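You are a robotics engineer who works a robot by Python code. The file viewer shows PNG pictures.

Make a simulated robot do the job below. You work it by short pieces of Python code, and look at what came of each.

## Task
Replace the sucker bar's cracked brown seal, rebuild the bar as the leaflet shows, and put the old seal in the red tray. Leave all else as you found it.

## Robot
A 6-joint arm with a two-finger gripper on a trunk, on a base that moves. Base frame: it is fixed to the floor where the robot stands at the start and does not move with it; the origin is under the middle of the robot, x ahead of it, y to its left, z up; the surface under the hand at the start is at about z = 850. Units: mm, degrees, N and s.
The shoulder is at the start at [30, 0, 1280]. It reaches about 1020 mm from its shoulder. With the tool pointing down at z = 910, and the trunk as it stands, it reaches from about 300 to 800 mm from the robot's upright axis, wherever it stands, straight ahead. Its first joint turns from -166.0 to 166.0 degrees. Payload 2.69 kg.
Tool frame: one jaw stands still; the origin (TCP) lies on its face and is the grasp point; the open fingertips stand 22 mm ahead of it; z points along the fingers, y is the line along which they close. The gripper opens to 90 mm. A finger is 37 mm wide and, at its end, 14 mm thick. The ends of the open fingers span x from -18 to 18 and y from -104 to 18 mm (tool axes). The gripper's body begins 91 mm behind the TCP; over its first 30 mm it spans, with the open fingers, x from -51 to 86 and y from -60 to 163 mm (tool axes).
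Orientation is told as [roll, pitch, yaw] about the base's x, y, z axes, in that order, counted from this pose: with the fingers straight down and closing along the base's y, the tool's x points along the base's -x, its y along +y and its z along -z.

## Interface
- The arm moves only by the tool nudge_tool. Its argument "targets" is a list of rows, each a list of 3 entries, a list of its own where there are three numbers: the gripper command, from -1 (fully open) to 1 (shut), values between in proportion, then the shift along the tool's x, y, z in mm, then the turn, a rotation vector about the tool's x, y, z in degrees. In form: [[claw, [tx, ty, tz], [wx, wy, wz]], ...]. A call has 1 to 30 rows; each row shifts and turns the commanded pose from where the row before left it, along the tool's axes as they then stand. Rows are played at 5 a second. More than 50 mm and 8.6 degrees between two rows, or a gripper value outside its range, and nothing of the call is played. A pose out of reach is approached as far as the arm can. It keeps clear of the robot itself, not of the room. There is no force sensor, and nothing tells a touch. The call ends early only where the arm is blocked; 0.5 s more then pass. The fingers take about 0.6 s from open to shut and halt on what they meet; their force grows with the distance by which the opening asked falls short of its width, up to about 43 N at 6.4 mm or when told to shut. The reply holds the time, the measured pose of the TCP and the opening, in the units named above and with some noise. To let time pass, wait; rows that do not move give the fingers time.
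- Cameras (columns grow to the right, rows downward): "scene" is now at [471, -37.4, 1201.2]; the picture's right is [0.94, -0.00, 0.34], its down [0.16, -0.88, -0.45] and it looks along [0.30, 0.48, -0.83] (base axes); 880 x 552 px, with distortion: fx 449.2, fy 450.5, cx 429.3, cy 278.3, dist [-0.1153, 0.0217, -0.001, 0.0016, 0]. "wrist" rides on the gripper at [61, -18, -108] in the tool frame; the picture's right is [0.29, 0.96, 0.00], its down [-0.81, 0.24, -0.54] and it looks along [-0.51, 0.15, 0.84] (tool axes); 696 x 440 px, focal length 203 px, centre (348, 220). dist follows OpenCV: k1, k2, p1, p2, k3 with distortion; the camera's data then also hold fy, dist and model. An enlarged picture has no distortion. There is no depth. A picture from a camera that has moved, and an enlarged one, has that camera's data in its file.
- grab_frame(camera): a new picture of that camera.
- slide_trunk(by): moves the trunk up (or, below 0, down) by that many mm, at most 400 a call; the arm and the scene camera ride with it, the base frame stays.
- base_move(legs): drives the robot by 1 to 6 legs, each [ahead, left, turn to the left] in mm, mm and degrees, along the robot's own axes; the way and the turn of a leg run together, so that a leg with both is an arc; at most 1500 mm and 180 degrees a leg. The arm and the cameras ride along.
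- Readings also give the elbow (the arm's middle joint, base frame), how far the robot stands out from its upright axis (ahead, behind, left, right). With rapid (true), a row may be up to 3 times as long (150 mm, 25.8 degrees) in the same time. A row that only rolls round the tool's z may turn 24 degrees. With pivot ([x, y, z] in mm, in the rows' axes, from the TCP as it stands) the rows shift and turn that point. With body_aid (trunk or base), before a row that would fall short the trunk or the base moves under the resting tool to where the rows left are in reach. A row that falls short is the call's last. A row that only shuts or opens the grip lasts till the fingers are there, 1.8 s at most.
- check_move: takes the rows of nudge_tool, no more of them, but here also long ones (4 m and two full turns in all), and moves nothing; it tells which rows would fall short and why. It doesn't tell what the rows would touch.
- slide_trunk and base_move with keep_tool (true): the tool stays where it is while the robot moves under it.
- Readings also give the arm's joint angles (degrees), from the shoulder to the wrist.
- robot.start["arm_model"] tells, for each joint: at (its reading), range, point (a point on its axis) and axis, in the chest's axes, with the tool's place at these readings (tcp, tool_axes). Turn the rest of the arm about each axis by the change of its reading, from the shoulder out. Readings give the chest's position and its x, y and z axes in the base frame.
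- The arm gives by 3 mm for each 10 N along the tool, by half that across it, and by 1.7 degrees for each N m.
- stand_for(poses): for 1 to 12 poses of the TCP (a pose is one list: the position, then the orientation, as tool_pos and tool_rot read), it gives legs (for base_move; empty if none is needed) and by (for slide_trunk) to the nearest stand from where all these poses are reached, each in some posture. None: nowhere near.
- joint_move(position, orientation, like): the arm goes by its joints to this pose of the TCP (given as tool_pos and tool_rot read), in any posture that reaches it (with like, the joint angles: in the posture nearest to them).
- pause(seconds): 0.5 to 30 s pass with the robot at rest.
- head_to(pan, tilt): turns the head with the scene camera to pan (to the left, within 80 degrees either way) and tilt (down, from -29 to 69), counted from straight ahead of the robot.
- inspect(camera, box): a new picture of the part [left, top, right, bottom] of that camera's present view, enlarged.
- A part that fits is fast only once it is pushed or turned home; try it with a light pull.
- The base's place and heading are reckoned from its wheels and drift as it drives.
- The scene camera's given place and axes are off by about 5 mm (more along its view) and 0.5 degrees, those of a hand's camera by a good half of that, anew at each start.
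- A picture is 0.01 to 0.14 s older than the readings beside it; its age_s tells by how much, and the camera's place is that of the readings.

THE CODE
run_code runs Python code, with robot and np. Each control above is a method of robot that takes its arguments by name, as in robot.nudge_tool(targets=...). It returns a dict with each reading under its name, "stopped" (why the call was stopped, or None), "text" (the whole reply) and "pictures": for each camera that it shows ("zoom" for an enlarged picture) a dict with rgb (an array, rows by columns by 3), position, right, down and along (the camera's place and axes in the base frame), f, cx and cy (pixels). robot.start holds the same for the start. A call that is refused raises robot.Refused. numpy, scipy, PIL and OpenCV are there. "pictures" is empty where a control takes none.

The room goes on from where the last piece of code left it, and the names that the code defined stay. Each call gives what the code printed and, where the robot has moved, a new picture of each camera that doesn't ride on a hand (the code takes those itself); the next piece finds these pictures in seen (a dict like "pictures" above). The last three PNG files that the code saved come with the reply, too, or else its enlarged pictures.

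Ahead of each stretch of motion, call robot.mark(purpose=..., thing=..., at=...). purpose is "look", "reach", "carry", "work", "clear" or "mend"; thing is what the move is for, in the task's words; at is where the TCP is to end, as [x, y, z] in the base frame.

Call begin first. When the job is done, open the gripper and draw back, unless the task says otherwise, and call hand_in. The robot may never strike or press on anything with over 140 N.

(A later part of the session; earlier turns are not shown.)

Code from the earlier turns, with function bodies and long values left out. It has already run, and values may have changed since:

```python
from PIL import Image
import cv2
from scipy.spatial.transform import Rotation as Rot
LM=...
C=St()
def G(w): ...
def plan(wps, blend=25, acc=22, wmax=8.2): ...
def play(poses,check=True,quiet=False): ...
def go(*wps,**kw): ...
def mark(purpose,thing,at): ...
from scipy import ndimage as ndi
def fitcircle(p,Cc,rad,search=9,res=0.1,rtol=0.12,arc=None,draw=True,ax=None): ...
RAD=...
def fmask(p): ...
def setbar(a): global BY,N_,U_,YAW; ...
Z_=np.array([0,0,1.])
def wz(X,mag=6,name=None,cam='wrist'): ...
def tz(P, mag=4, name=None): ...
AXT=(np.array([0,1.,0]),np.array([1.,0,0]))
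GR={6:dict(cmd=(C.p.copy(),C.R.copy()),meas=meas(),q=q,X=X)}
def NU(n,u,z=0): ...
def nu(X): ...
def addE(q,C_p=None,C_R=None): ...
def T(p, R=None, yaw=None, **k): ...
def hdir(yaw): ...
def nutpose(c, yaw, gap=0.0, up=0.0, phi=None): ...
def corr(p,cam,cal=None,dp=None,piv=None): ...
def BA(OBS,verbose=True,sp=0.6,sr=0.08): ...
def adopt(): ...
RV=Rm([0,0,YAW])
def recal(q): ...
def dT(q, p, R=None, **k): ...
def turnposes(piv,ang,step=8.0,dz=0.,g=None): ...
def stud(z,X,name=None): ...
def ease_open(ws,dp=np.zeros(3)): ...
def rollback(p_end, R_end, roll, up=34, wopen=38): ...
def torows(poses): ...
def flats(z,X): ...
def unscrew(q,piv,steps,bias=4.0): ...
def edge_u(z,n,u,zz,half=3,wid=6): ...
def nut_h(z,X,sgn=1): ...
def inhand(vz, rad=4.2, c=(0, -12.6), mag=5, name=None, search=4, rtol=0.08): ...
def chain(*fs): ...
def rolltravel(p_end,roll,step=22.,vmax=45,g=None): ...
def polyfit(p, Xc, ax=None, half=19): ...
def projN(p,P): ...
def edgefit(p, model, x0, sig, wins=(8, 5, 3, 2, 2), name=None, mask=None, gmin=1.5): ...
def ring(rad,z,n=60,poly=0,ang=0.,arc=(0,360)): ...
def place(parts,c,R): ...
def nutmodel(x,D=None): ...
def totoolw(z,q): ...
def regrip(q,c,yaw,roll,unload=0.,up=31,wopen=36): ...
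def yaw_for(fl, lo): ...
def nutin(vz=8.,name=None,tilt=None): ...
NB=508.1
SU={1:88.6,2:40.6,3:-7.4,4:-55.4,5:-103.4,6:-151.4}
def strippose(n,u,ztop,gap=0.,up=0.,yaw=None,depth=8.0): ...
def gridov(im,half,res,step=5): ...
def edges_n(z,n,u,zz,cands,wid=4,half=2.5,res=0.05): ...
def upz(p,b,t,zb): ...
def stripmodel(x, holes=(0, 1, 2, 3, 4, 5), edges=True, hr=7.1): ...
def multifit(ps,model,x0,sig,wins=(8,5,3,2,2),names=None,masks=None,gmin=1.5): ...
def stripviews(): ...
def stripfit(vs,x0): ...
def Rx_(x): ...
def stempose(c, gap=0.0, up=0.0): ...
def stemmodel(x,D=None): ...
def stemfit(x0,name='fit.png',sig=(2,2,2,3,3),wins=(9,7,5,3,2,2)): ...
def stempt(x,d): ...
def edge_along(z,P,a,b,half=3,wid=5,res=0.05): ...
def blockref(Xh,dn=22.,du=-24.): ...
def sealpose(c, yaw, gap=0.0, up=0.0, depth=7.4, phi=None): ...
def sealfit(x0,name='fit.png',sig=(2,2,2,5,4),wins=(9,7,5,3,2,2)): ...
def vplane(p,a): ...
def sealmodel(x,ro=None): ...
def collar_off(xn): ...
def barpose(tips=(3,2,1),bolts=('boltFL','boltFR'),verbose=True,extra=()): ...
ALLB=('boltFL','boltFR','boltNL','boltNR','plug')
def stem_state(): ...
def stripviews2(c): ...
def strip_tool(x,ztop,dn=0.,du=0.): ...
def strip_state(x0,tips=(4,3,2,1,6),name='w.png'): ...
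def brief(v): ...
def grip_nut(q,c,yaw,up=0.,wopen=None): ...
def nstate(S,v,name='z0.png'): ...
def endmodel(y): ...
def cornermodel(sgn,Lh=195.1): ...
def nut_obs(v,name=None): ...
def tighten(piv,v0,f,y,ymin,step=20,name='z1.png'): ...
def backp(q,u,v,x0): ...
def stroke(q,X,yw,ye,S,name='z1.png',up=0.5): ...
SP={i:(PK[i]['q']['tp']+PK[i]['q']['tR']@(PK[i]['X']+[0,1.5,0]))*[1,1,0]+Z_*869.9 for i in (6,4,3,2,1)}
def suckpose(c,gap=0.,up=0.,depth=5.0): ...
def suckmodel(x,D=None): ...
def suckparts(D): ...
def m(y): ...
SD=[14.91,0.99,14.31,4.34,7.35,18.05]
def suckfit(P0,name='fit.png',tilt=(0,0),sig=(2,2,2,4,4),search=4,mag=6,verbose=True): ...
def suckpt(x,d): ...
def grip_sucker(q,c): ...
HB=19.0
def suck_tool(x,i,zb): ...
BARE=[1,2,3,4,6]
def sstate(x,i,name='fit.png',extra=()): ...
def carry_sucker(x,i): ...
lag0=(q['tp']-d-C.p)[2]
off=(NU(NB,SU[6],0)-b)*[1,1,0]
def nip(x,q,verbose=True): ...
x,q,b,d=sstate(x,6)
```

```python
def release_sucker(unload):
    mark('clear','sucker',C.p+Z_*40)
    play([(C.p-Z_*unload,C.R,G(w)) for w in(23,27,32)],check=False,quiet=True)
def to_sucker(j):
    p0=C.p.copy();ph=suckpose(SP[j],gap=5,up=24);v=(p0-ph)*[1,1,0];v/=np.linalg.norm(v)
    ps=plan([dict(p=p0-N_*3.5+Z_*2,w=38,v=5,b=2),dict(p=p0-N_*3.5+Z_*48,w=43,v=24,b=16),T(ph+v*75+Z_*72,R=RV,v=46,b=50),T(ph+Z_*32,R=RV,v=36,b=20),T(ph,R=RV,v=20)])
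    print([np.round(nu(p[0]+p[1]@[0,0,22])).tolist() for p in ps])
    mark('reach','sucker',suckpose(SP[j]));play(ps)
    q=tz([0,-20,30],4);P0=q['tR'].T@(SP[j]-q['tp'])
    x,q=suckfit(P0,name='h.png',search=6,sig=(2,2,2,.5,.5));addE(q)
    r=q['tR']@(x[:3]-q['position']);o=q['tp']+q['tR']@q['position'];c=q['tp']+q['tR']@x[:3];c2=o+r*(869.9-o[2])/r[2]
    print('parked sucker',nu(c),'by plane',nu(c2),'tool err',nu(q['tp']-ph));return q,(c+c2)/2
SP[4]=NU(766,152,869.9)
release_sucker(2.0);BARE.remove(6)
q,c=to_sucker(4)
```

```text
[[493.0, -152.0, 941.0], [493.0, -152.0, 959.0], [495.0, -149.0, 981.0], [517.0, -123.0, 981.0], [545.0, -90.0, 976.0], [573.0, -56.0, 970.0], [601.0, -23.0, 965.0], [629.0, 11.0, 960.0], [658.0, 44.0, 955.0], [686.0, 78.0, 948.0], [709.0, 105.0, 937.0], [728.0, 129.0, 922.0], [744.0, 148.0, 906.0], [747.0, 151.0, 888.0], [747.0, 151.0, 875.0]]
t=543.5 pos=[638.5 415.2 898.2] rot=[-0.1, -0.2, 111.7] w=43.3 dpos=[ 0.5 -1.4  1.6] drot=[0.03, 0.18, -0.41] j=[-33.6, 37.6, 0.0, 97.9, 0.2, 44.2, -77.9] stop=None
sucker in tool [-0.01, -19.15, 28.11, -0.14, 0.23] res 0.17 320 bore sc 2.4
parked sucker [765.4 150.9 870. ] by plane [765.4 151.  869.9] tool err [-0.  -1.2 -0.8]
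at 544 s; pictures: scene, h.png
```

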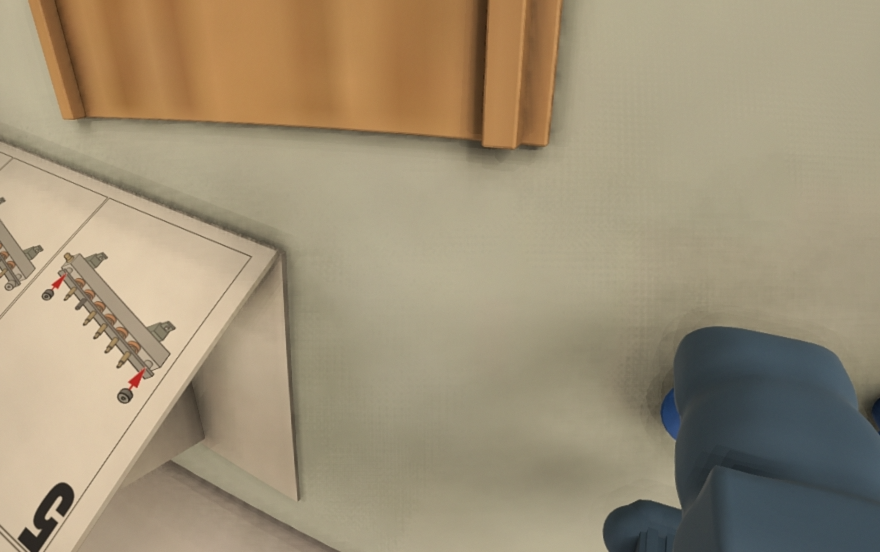

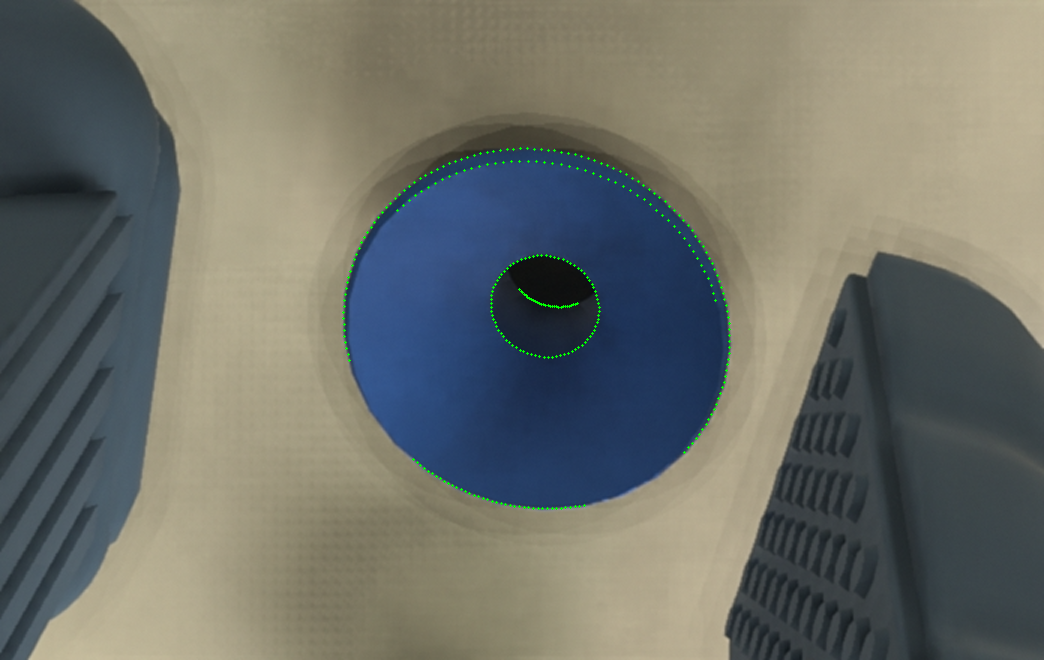

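```python
x,q=grip_sucker(q,c)
assert abs(x[1]+13.6)<1 and 2<x[2]<8 and abs(x[3])<7 and abs(x[4])<7
x,q,b,d=carry_sucker(x,4)
```

```text
sucker in tool [0.47, -16.39, 5.31, 0.05, 0.23] res 0.01 317 bore sc 2.4
t=545.7 pos=[642.1 418.1 876.5] rot=[-0.2, 0.0, 111.8] w=27.0 dpos=[-1.6 -0.9  2.8] drot=[0.09, 0.07, -0.21] j=[-33.6, 40.1, 0.0, 97.1, 0.0, 42.4, -77.7] stop=None
sucker in tool [0.1, -13.73, 5.71, 0.27, 0.09] res 0.21 314 bore sc 2.3
[[767.0, 152.0, 862.0], [766.0, 151.0, 883.0], [758.0, 144.0, 901.0], [733.0, 124.0, 913.0], [703.0, 100.0, 926.0], [674.0, 76.0, 938.0], [644.0, 53.0, 951.0], [614.0, 29.0, 963.0], [584.0, 4.0, 973.0], [557.0, -17.0, 976.0], [532.0, -38.0, 976.0], [515.0, -52.0, 974.0], [510.0, -55.0, 967.0], [510.0, -56.0, 958.0], [510.0, -56.0, 951.0]]
t=549.8 pos=[479.1 130.1 977.5] rot=[0.3, 0.0, 111.8] w=27.0 dpos=[-2.6 -1.5  2. ] drot=[-0.22, 0.07, -0.01] j=[-6.1, 2.1, 0.0, 139.4, 0.0, 38.7, -105.3] stop=None
sucker in tool [0.04, -13.73, 5.82, 0.29, -0.07] res 0.23 314 bore sc 2.3
  neck end [507.1 -55.4 952.3] off [1. 0.] rim z 971.3 lean [0.  0.1] lag [-2.8  0.2  1.7] d [0.7 0.6 0.1] w 27.0
at 550 s; pictures: scene, fit.png
```

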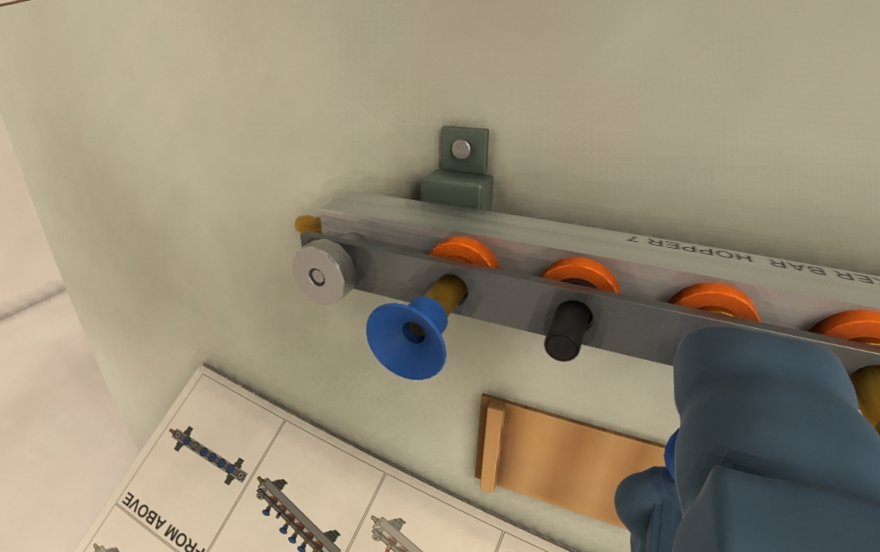

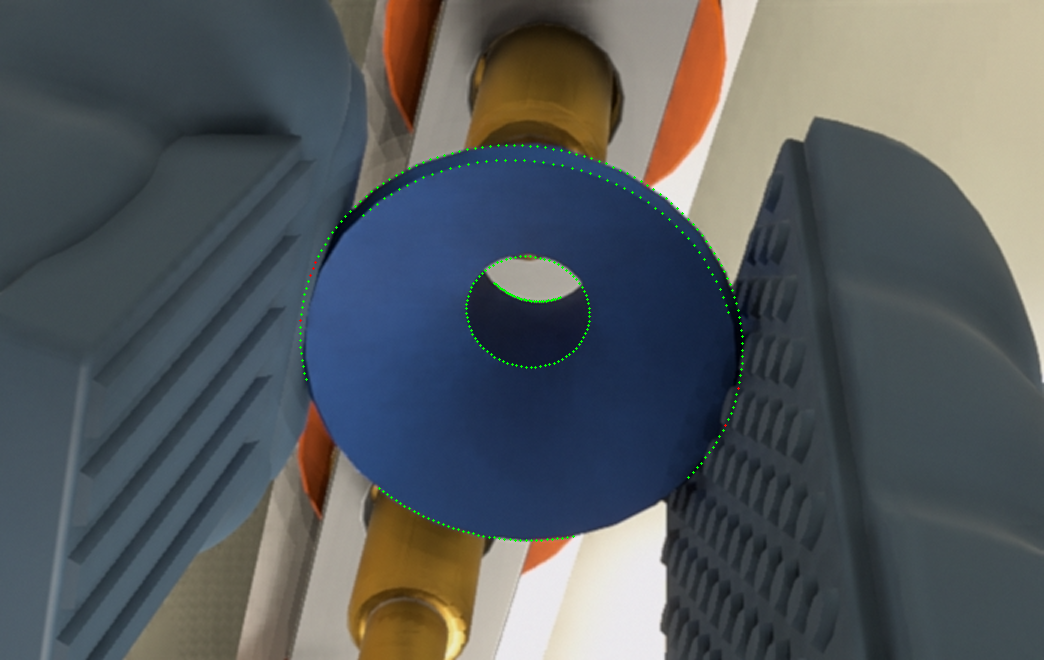

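```python
def seat_sucker(x,q,b,d,i):
    l1=(q['tp']-d-C.p)[2];off=(NU(NB,SU[i],0)-b)*[1,1,0]
    go(dict(p=C.p+off-Z_*max(1,(b[2]-950.5)),v=3,b=0.8),dict(p=C.p+off+Z_*(944.3-b[2]),v=3),quiet=True)
    x,q,b,d=sstate(x,i,name='z0.png');l2=(q['tp']-d-C.p)[2]
    if b[2]>946.3 or abs(x[3])>8: print('NOT ENTERED');return x,q,b,d,False
    lag0=(l1+l2)/2;off=(NU(NB,SU[i],0)-b)*[1,1,0]
    mark('work','sucker',q['tp']-Z_*(b[2]-938.9))
    go(dict(p=C.p+off*0.8-Z_*2,v=3,b=1),dict(p=C.p+off*0.8+Z_*(938.9-b[2]-7.5),v=3.5),quiet=True)
    x,q,b,d=sstate(x,i,name='z1.png');n1=nip(x,q)
    if n1>10.9: print('NOT HOME');return x,q,b,d,False
    go(dict(p=C.p+Z_*((q['tp']-d-C.p)[2]-lag0+2.9),v=4),quiet=True)
    x,q,b,d=sstate(x,i);n2=nip(x,q);pull=lag0-(q['tp']-d-C.p)[2];print('pull mm',round(pull,1))
    return x,q,b,d,(n2<10.7 and pull>1.3)
x,q,b,d,ok=seat_sucker(x,q,b,d,4);print(ok)
```

```text
sucker in tool [0.23, -13.63, 1.99, 10.03, -0.71] res 0.47 278 bore sc 2.3
  neck end [512.1 -56.1 949.9] off [-4.   0.7] rim z 968.6 lean [9.7 0.9] lag [-2.  -0.6  3.1] d [-0.1  1.   0.1] w 22.7
NOT ENTERED
False
at 551 s; pictures: scene, z0.png
```

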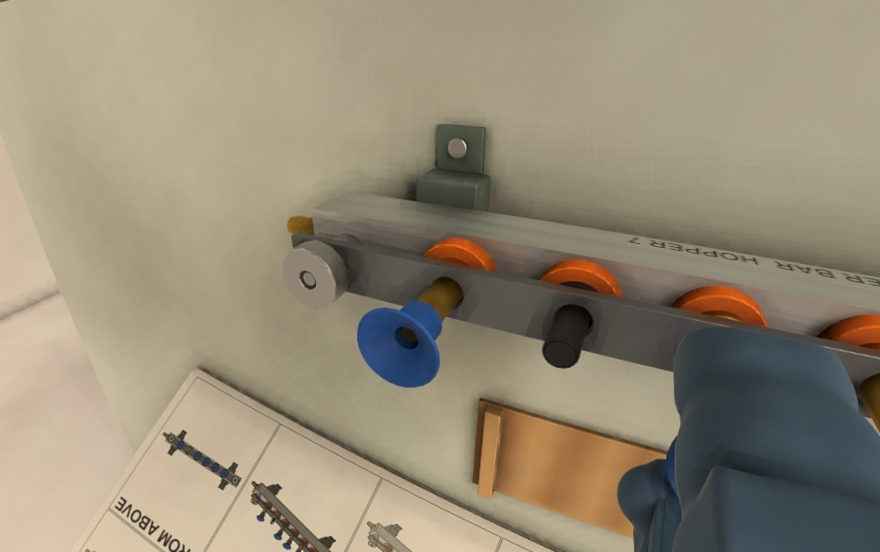

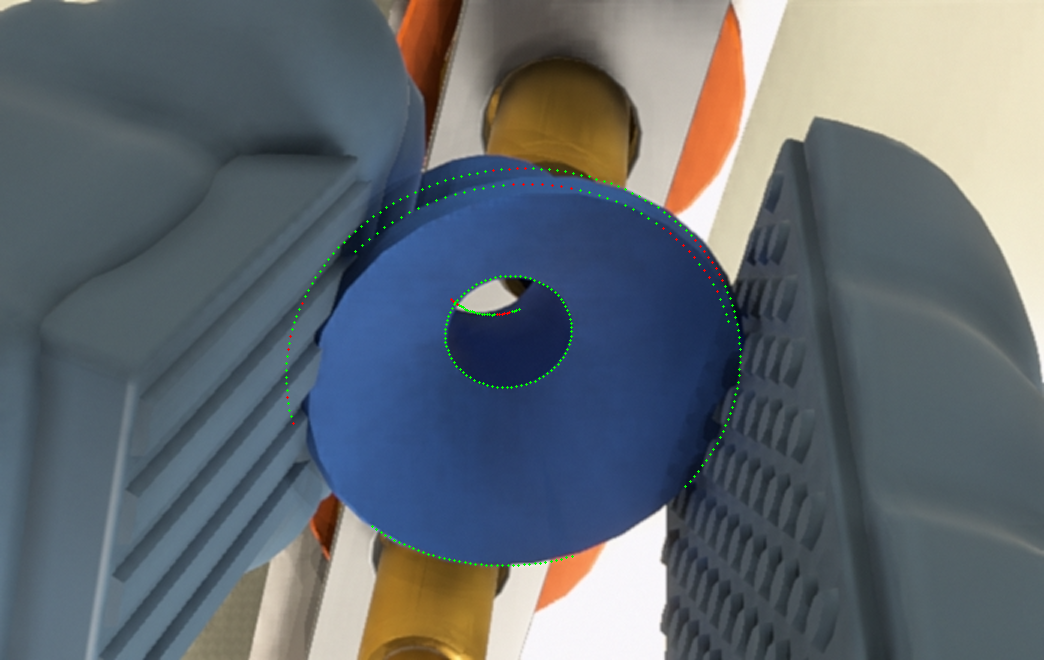

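```python
qq=tz([0,-13,9],6);Image.fromarray(cv2.resize(qq['rgb'],None,fx=2,fy=2,interpolation=cv2.INTER_CUBIC)).save('z1.png')
res=[]
for t in (14,18,22,26,30):
  for zz in(1,4):
    Xb,rr,o,sc=fitcircle(qq,np.array([0,-15,zz+7.]),SD[3],search=4,ax=AXT,rtol=.06)
    Rt=Rot.from_rotvec([t,0,0],degrees=True).as_matrix()
    xx,e,n=edgefit(qq,suckmodel,np.r_[Xb-Rt@[0,0,SD[4]],t,0],(2,2,3,6,6),wins=(8,6,4,3,2,1.5,1.5),gmin=0.8);res.append((e,xx));print(t,zz,np.round(xx,1),round(e,2),n)
xb=min(res,key=lambda a:a[0])[1]
xb,e,n=edgefit(qq,suckmodel,xb,(2,2,3,6,6),wins=(2,1.5),gmin=0.8,name='fit.png')
```

```text
14 1 [ -0.1 -12.8   2.5  15.6  -0.1] 0.24 310
14 4 [ -0.1 -12.8   2.5  15.6  -0.1] 0.24 310
18 1 [ -0.1 -12.8   2.5  15.6  -0.1] 0.24 310
18 4 [ -0.1 -12.8   2.5  15.6  -0.1] 0.24 310
22 1 [  0.2 -12.3   2.5  20.2  -1.1] 0.44 279
22 4 [ -0.2 -12.3   2.9  19.6  -0.6] 0.48 274
26 1 [  0.1 -12.2   2.4  20.3  -0.7] 0.43 273
26 4 [ -0.4 -12.3   3.2  19.1  -0.5] 0.47 278
30 1 [  0.  -12.1   2.6  21.   -0.7] 0.42 267
30 4 [ -0.2 -11.9   2.9  21.8  -0.2] 0.41 262
at 551 s; pictures: z1.png, fit.png
```

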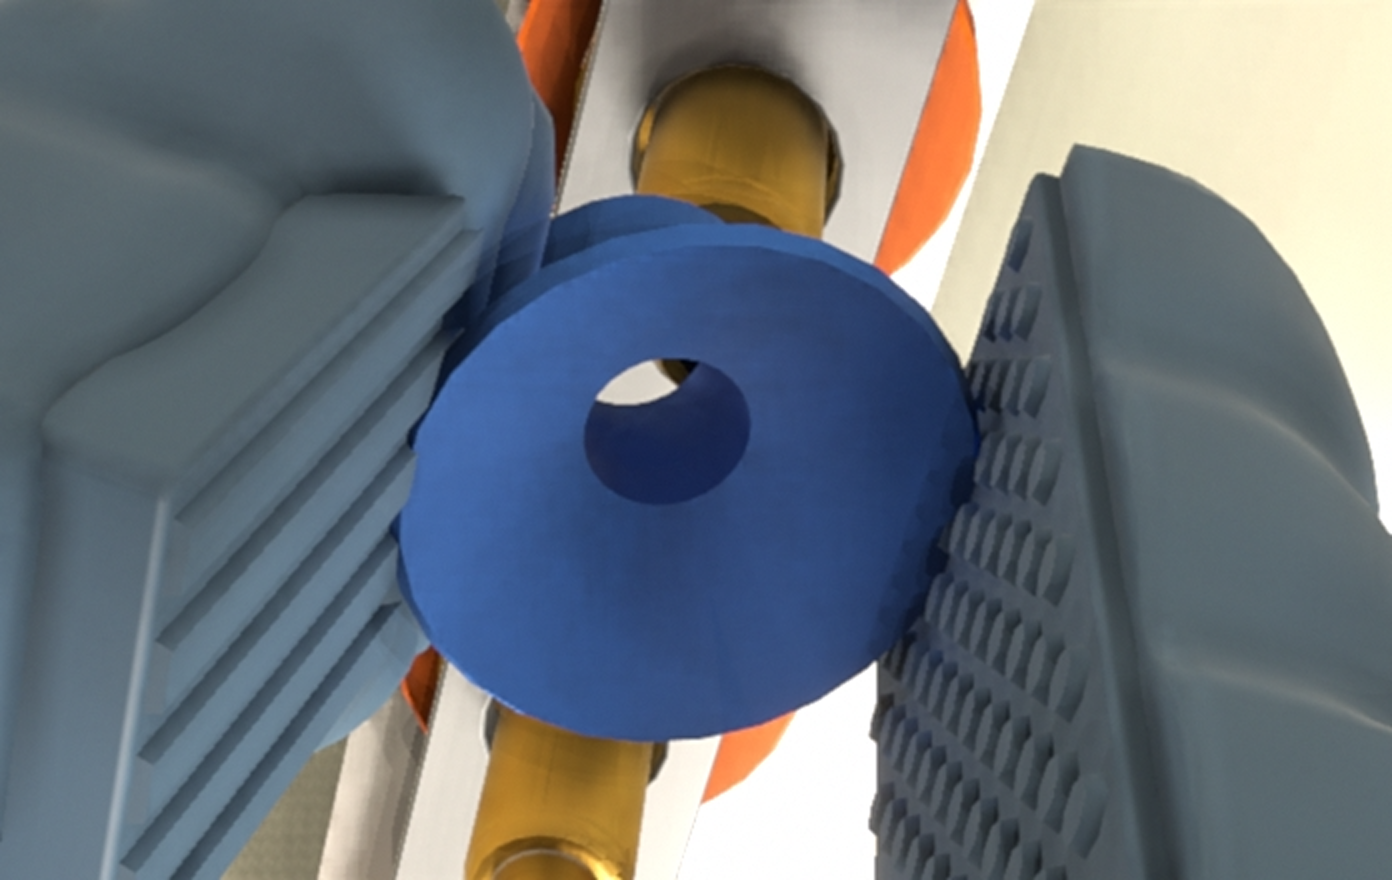

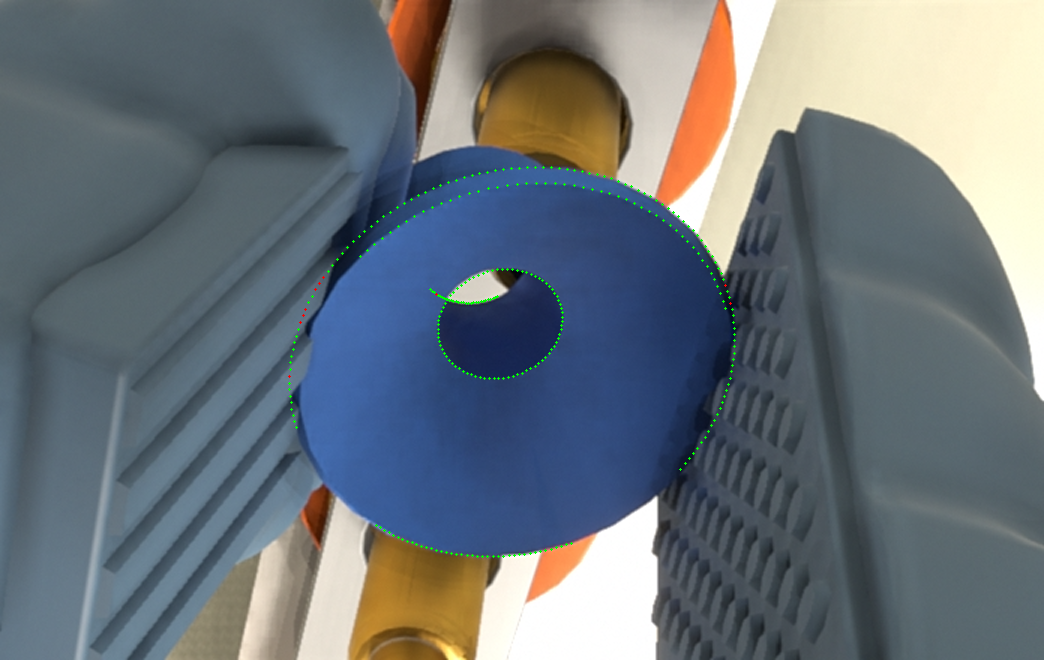

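```python
d=barpose(tips=(),bolts=ALLB)
for j in (3,2,1):
    P=NU(NB,SU[j],948.4);z=wz(P,6);X,rr,o,sc=fitcircle(z,P+d,1.9,search=3,rtol=.1,res=.05);print(j,nu(X-P-d),round(sc,1))
for n_ in ALLB:
    P=LM[n_]
    try:
        z=wz(P,6);X,rr,o,sc=fitcircle(z,P+d,RAD[n_],search=3,rtol=.06);print(n_,nu(X-P-d),round(sc,1))
    except Exception as ex: print(n_,'x')
def shankmodel(i,cam,z0=922,z1=934,shoulder=False):
    def m(y):
        c=NU(NB,SU[i],0)+np.r_[y[:2],0];v=(c-cam)[:2];D=np.linalg.norm(v);v=v/D;s=np.array([-v[1],v[0]]);a=6/D
        zs=np.arange(z0,z1,.4);P=[];Tn=[]
        for sg in(-1,1):
            e=c[:2]+6*(sg*s*np.sqrt(1-a*a)-v*a);P+=[np.r_[e,k] for k in zs];Tn+=[Z_]*len(zs)
        return np.array(P),np.array(Tn)
    return m
z=wz(NU(NB,SU[4],935),6)
y,e,n=edgefit(z,shankmodel(4,z['position'],924,933),d[:2],[1,1],wins=(8,5,3,2,2),name='fit.png');print('stem 4',nu(np.r_[y,0]-d),e,n)
```

```text
landmark offset [-0.2  1.   0.3] 4
3 [ 0.3 -0.2 -0. ] 2.8
2 [ 0.2 -0.6 -0. ] 2.7
1 [ 0.2 -0.7 -0. ] 2.6
boltFL [ 0.   0.1 -0. ] 2.8
boltFR [ 0.1 -0.  -0. ] 2.7
boltNL [-0.2  0.1 -0. ] 2.7
boltNR [  4829.2 -15794.8     -0. ] 0.5
plug [ 0.  -0.1 -0. ] 2.7
stem 4 [ 1.  -5.5 -0.3] 0.3925204387471354 41
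at 551 s; pictures: fit.png
```

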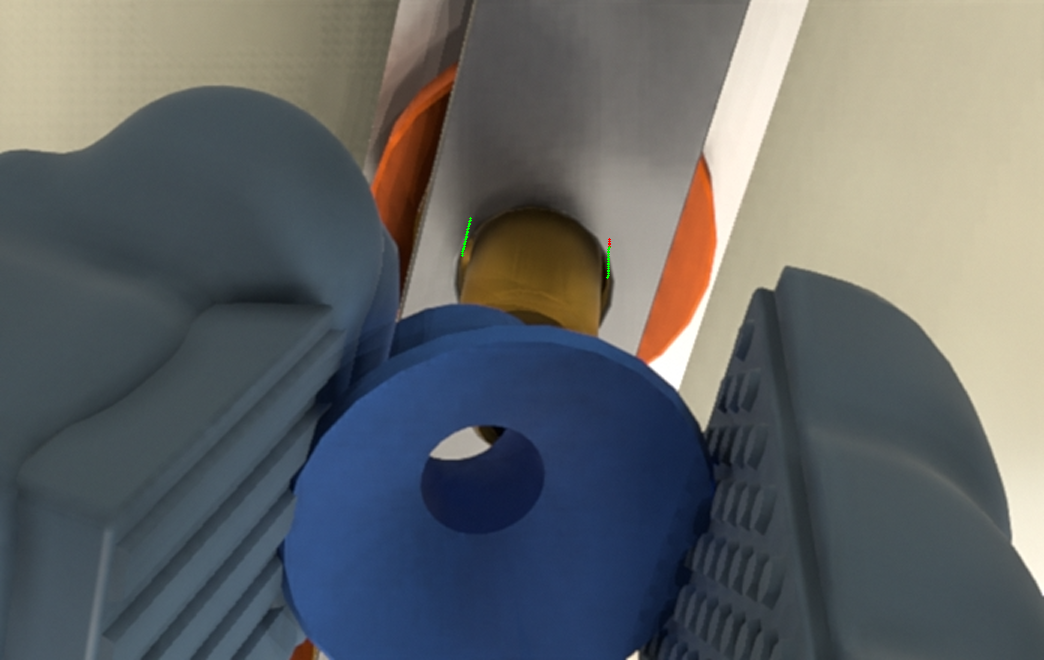

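```python
x=xb;q=tz([0,-13,9],6);d=barpose(tips=(3,2,1),bolts=ALLB)
ph,Rh=suck_tool(x,4,952.0)
mark('mend','sucker',ph)
lagfree=Z_*1.7
w1=dT(q,ph+d,Rh);w1['p']=w1['p']+Z_*((q['tp']-d-C.p)[2]-1.9)
ps=plan([dict(p=C.p+Z_*7,v=5,b=2),dict(p=w1['p']+Z_*2,R=w1['R'],v=6,b=1),dict(p=w1['p'],v=3)])
print([np.round(nu(p[0]+p[1]@suckpt(x,HB)),1).tolist() for p in ps])
play(ps)
x,q,b,d=sstate(x,4)
```

```text
landmark offset [-0.1  1.   0.1] 7
[[515.0, -55.3, 951.4], [513.9, -55.2, 953.1], [511.3, -54.9, 952.3], [510.1, -54.7, 950.1]]
t=552.3 pos=[481.3 133.4 977.3] rot=[15.9, 0.1, 111.7] w=22.7 dpos=[-2.1  0.3  2.4] drot=[-0.19, 0.41, -0.08] j=[-9.0, 10.7, 0.0, 129.8, -4.2, 54.9, -99.4] stop=None
sucker in tool [-0.25, -12.71, 2.63, 16.29, -0.2] res 0.25 311 bore sc 1.9
  neck end [508.2 -53.6 953. ] off [-0.1 -1.8] rim z 972.0 lean [0.5 0.1] lag [-1.9  1.   3. ] d [1.6 1.4 0.3] w 22.7
at 552 s; pictures: scene, fit.png
```

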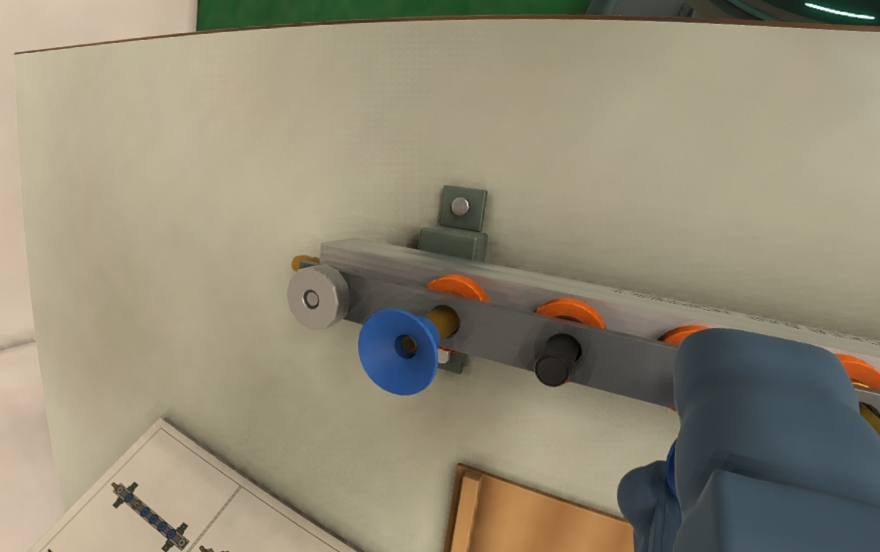

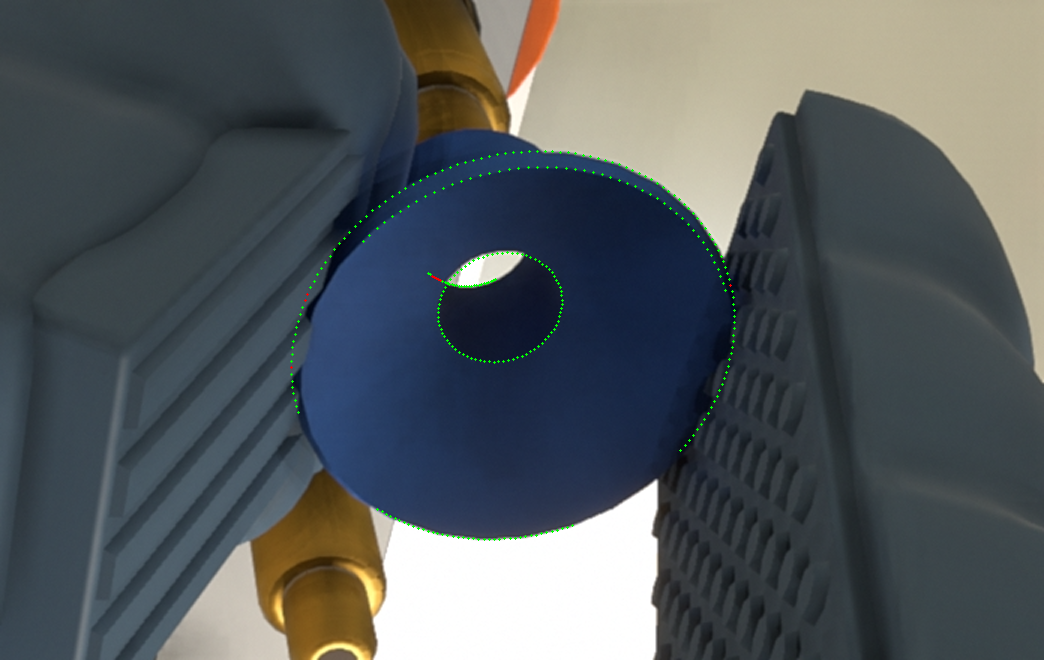

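```python
def stemtop(i,cam,nz=(940,944)):
    def m(y):
        c=NU(NB,SU[i],0)+np.r_[y[:2],0];v=(cam-c)[:2];D=np.linalg.norm(v);v=v/D;s=np.array([-v[1],v[0]]);P=[];Tn=[]
        for r_,zs in((6,np.arange(928,937,.4)),(3.5,np.arange(*nz,.3))):
            a=r_/D
            for sg in(-1,1):
                e=c[:2]+r_*(sg*s*np.sqrt(1-a*a)+v*a);P+=[np.r_[e,k] for k in zs];Tn+=[Z_]*len(zs)
        for t in np.radians(np.arange(-70,71,3)):
            e=v*np.cos(t)+s*np.sin(t);P.append(np.r_[c[:2]+3.6*e,938.9]);Tn.append(np.r_[-e[1],e[0],0])
        return np.array(P),np.array(Tn)
    return m
for i,nm in((3,'f1.png'),(4,'f2.png')):
    z=wz(NU(NB,SU[i],938),6);mk=ndi.binary_dilation(fmask(z),iterations=3)
    y,e,n=edgefit(z,stemtop(i,z['position'],(939.5,942.5)),d[:2],[1,1],wins=(7,5,3,2,2),name=nm,mask=mk);print('stem',i,nu(np.r_[y,0]-d)[:2],e,n)
P=NU(NB,SU[3],948.4);z=wz(P,6);X,rr,o,sc=fitcircle(z,P+d,1.9,search=3,rtol=.1,res=.05);print('tip 3',nu(X-P-d),round(sc,1))
```

```text
stem 3 [0.3 0.4] 0.3115580335050593 103
stem 4 [0.3 0.4] 0.13687809875979406 51
tip 3 [ 0.3  0.3 -0. ] 2.8
at 552 s; pictures: f1.png, f2.png
```

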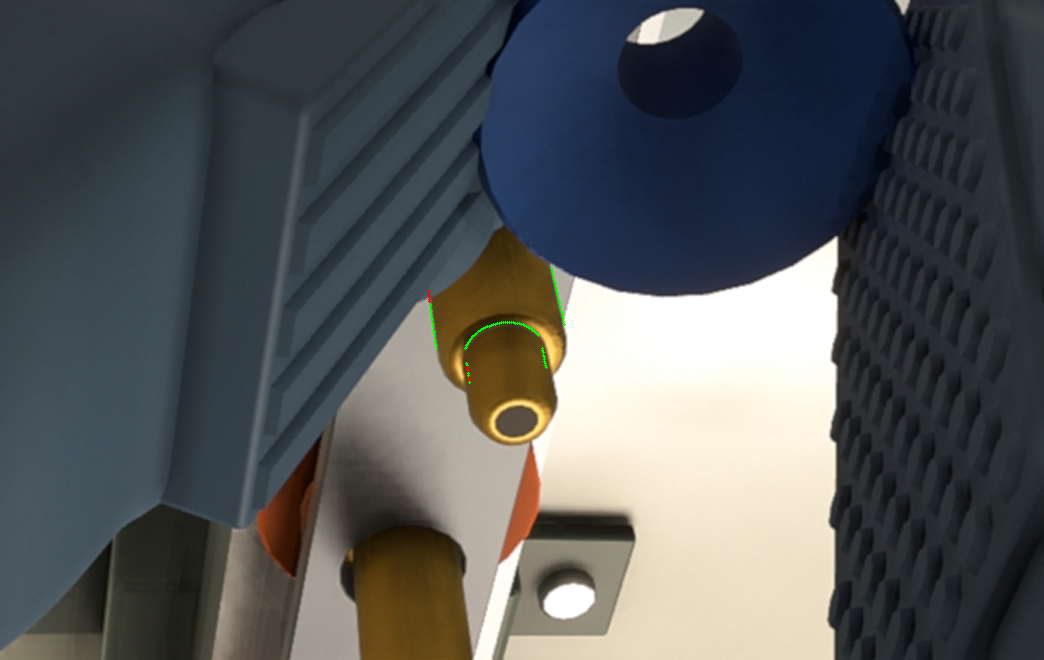

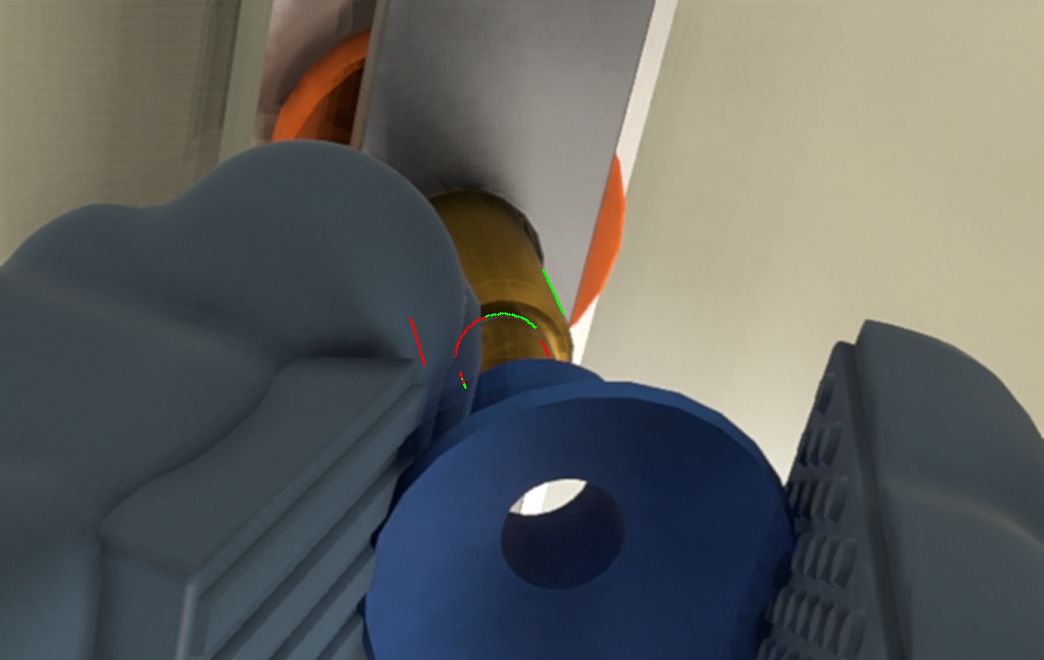

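```python
def local_off(x,q,d,i,ref):
    # offset of the stem's axis from the neck's end, by the neighbouring bare tip
    P=NU(NB,SU[ref],948.4);z=wz(P,6);X,rr,o,sc=fitcircle(z,P+d,1.9,search=3,rtol=.1,res=.05)
    tgt=X+U_*(SU[i]-SU[ref])-Z_*0;b=q['tp']+q['tR']@suckpt(x,HB)
    # the tip was found on the plane that the landmarks give
    o=(tgt-b)*[1,1,0];print('  off by tip',ref,nu(o)[:2],round(sc,1));return o
go(dict(p=C.p+N_*0.2-U_*1.3-Z_*2.8,v=3),quiet=True)
x,q,b,d=sstate(x,4);o=local_off(x,q,d,4,3)
```

```text
sucker in tool [-0.23, -12.71, 2.57, 16.34, -0.19] res 0.24 311 bore sc 1.7
  neck end [508.8 -55.7 950. ] off [-0.7  0.3] rim z 969.0 lean [0.6 0.2] lag [-1.5  0.2  2.8] d [ 1.3  0.2 -0.4] w 22.7
  off by tip 3 [-0.4  0.3] 2.7
at 553 s; pictures: scene, fit.png
```

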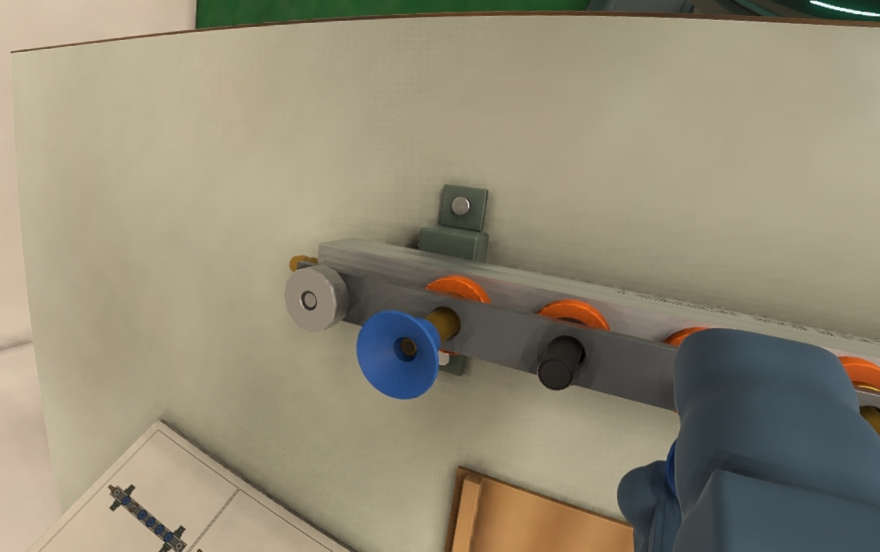

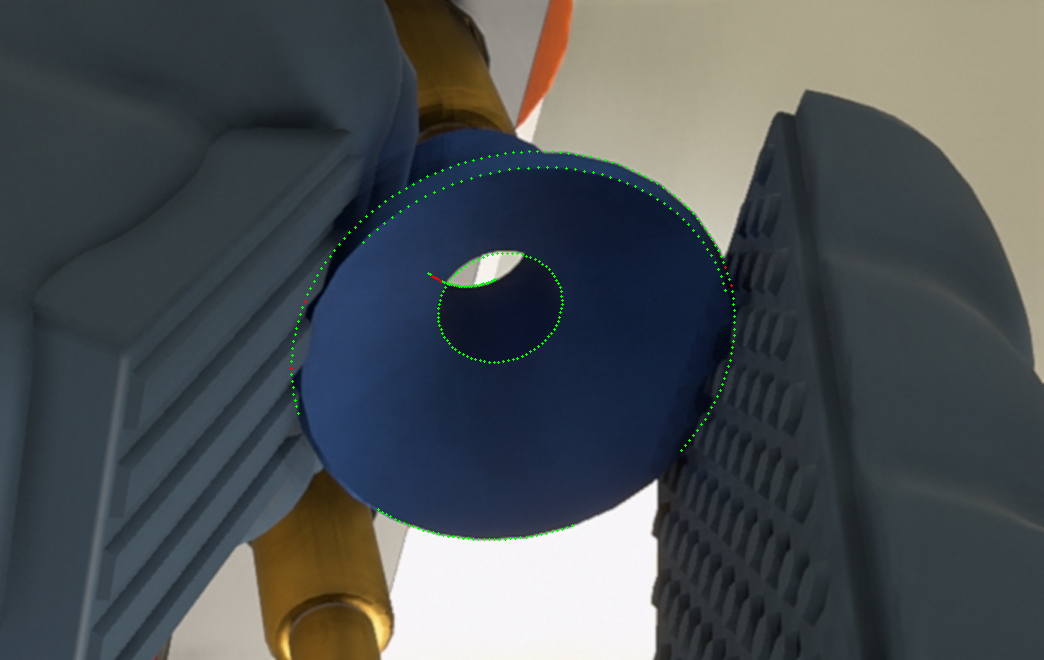

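```python
mark('carry','sucker',q['tp']-Z_*6)
go(dict(p=C.p-N_*0.55+U_*0.2-Z_*0.6,v=2,b=0.3),dict(p=C.p-N_*0.55+U_*0.2-Z_*3.6,v=2),quiet=True)
x,q,b,d=sstate(x,4);o=local_off(x,q,d,4,3)
```

```text
sucker in tool [-0.26, -12.69, 2.61, 16.34, -0.23] res 0.25 306 bore sc 1.5
  neck end [507.9 -56.  946.6] off [0.2 0.6] rim z 965.6 lean [0.8 0.2] lag [-1.9 -0.4  3. ] d [ 1.7  0.6 -0.4] w 22.7
  off by tip 3 [0.5 0.7] 2.7
at 554 s; pictures: scene, fit.png
```

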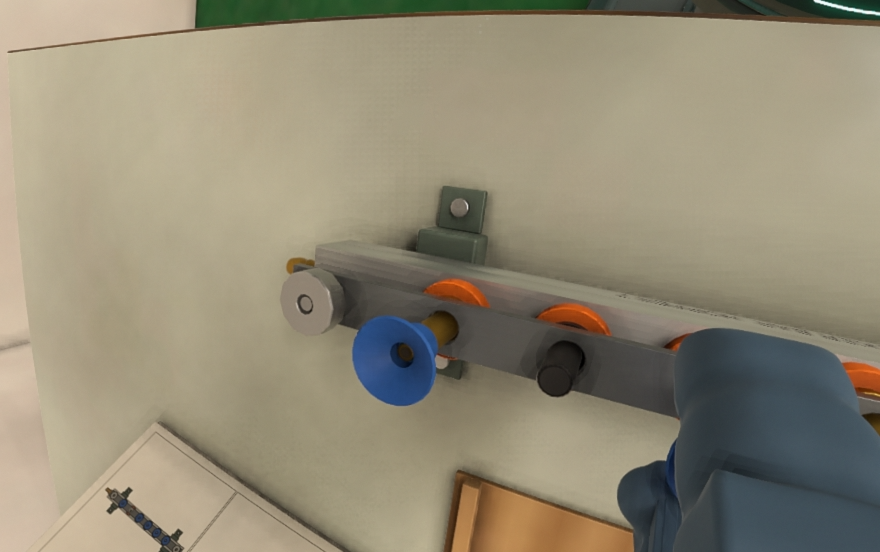

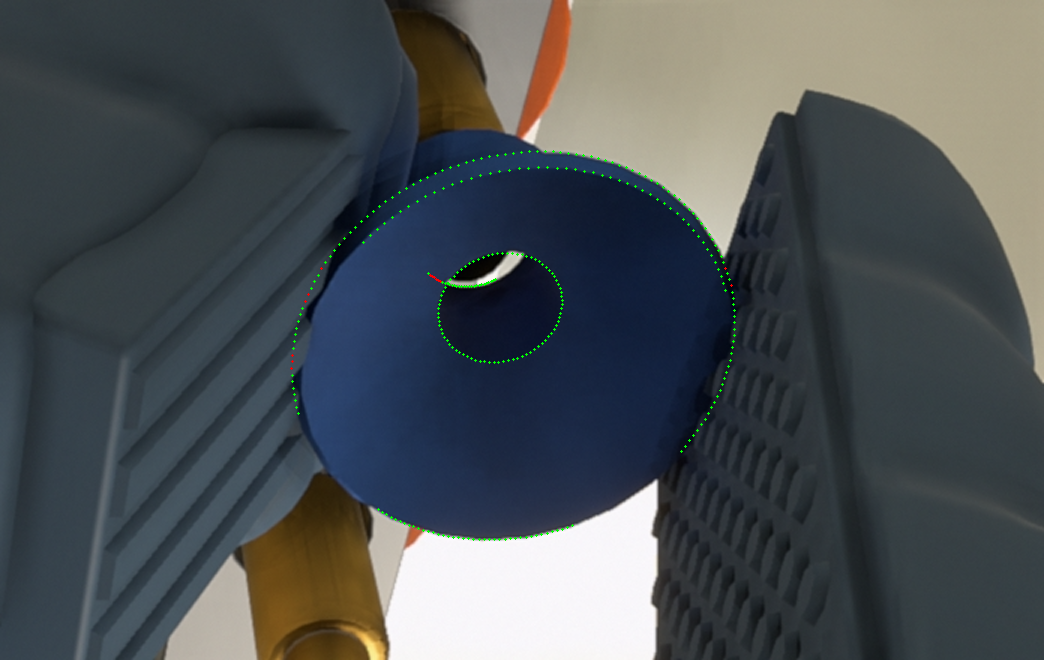

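```python
x_before=x.copy()
go(dict(p=C.p+N_*0.25+U_*0.45-Z_*3.3,v=2),quiet=True)
x,q,b,d=sstate(x,4,name='z0.png');lag0=(2.9+(q['tp']-d-C.p)[2])/2
if b[2]<944.6 and abs(x[3]-x_before[3])<2:
    off=(NU(NB,SU[4],0)-b)*[1,1,0]
    mark('work','sucker',q['tp']-Z_*(b[2]-938.9))
    go(dict(p=C.p+off*0.6-Z_*2,v=3,b=1),dict(p=C.p+off*0.6+Z_*(938.9-b[2]-7.0),v=3.5),quiet=True)
    x,q,b,d=sstate(x,4,name='z1.png');n1=nip(x,q)
```

```text
sucker in tool [-0.19, -12.69, 2.45, 16.47, 0.06] res 0.24 299 bore sc 1.9
  neck end [508.6 -56.  943.3] off [-0.5  0.6] rim z 962.3 lean [ 0.7 -0. ] lag [-1.4 -0.6  2.9] d [1.4 0.8 0.1] w 22.7
sucker in tool [-0.08, -12.64, 2.15, 16.51, 0.3] res 0.24 303 bore sc 2.0
  neck end [508.2 -56.1 939.7] off [-0.1  0.7] rim z 958.7 lean [ 0.8 -0.3] lag [-1.6 -0.9 10.4] d [ 1.2  0.5 -0.7] w 22.7
  nipple depth under rim 9.93 r 1.85 sc 2.7
at 556 s; pictures: scene, z0.png, z1.png
```

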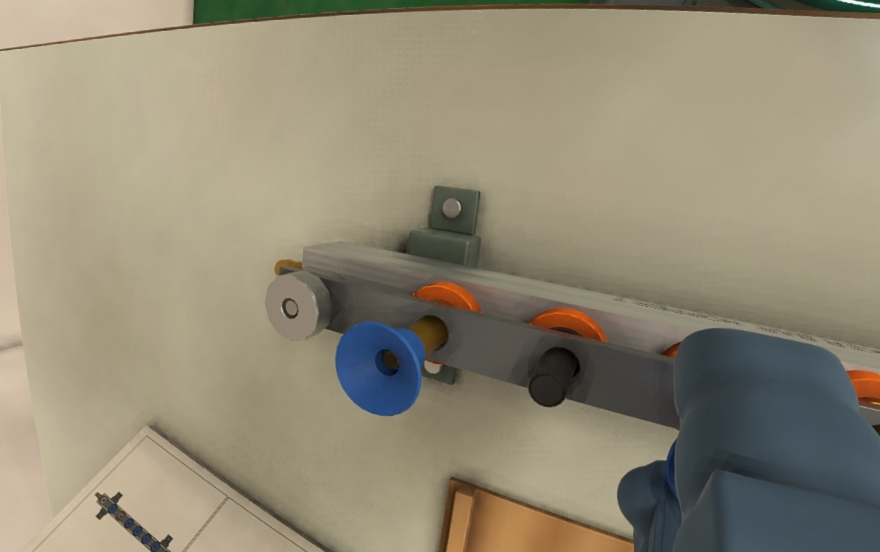

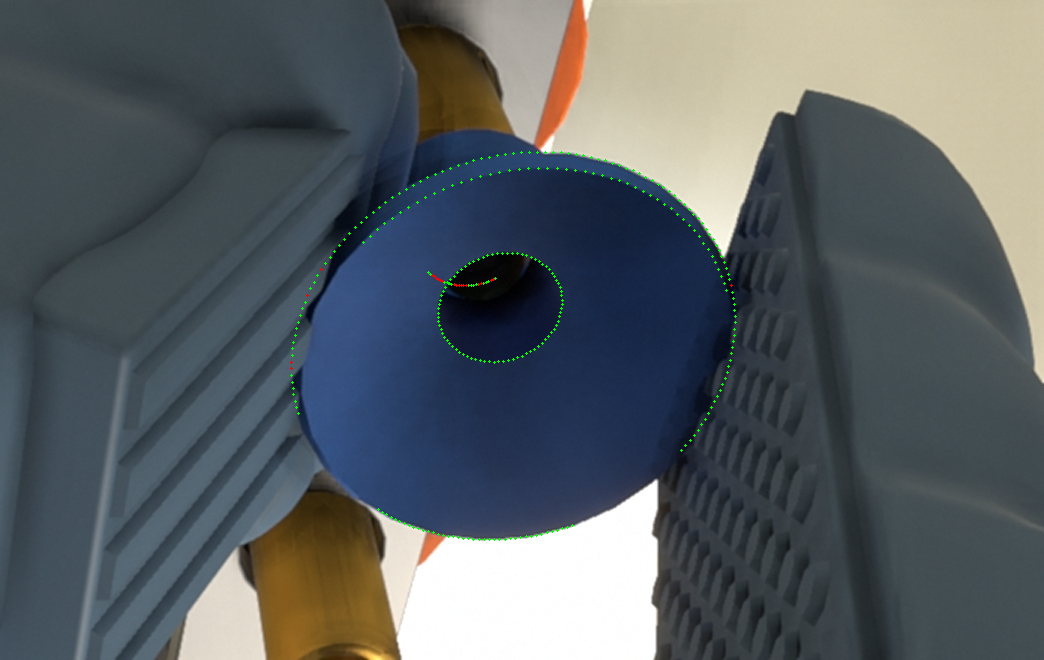

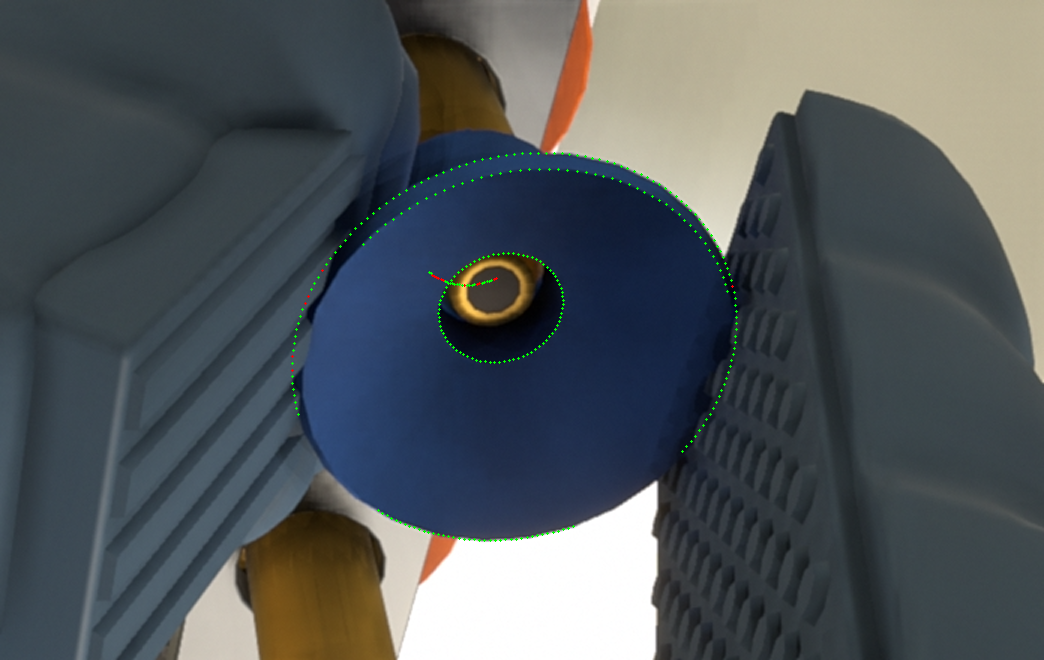

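```python
go(dict(p=C.p+Z_*((q['tp']-d-C.p)[2]-lag0+2.8),v=4),quiet=True)
x,q,b,d=sstate(x,4);n2=nip(x,q);pull=lag0-(q['tp']-d-C.p)[2];print('pull mm',round(pull,1))
```

```text
sucker in tool [-0.07, -12.72, 2.13, 16.57, 0.31] res 0.24 303 bore sc 2.0
  neck end [508.1 -56.1 940.1] off [0.  0.7] rim z 959.1 lean [ 0.7 -0.4] lag [-1.7 -0.8  0.5] d [ 0.5  0.2 -1.4] w 22.7
  nipple depth under rim 9.93 r 1.84 sc 2.7
pull mm 2.4
at 556 s; pictures: scene, fit.png
```

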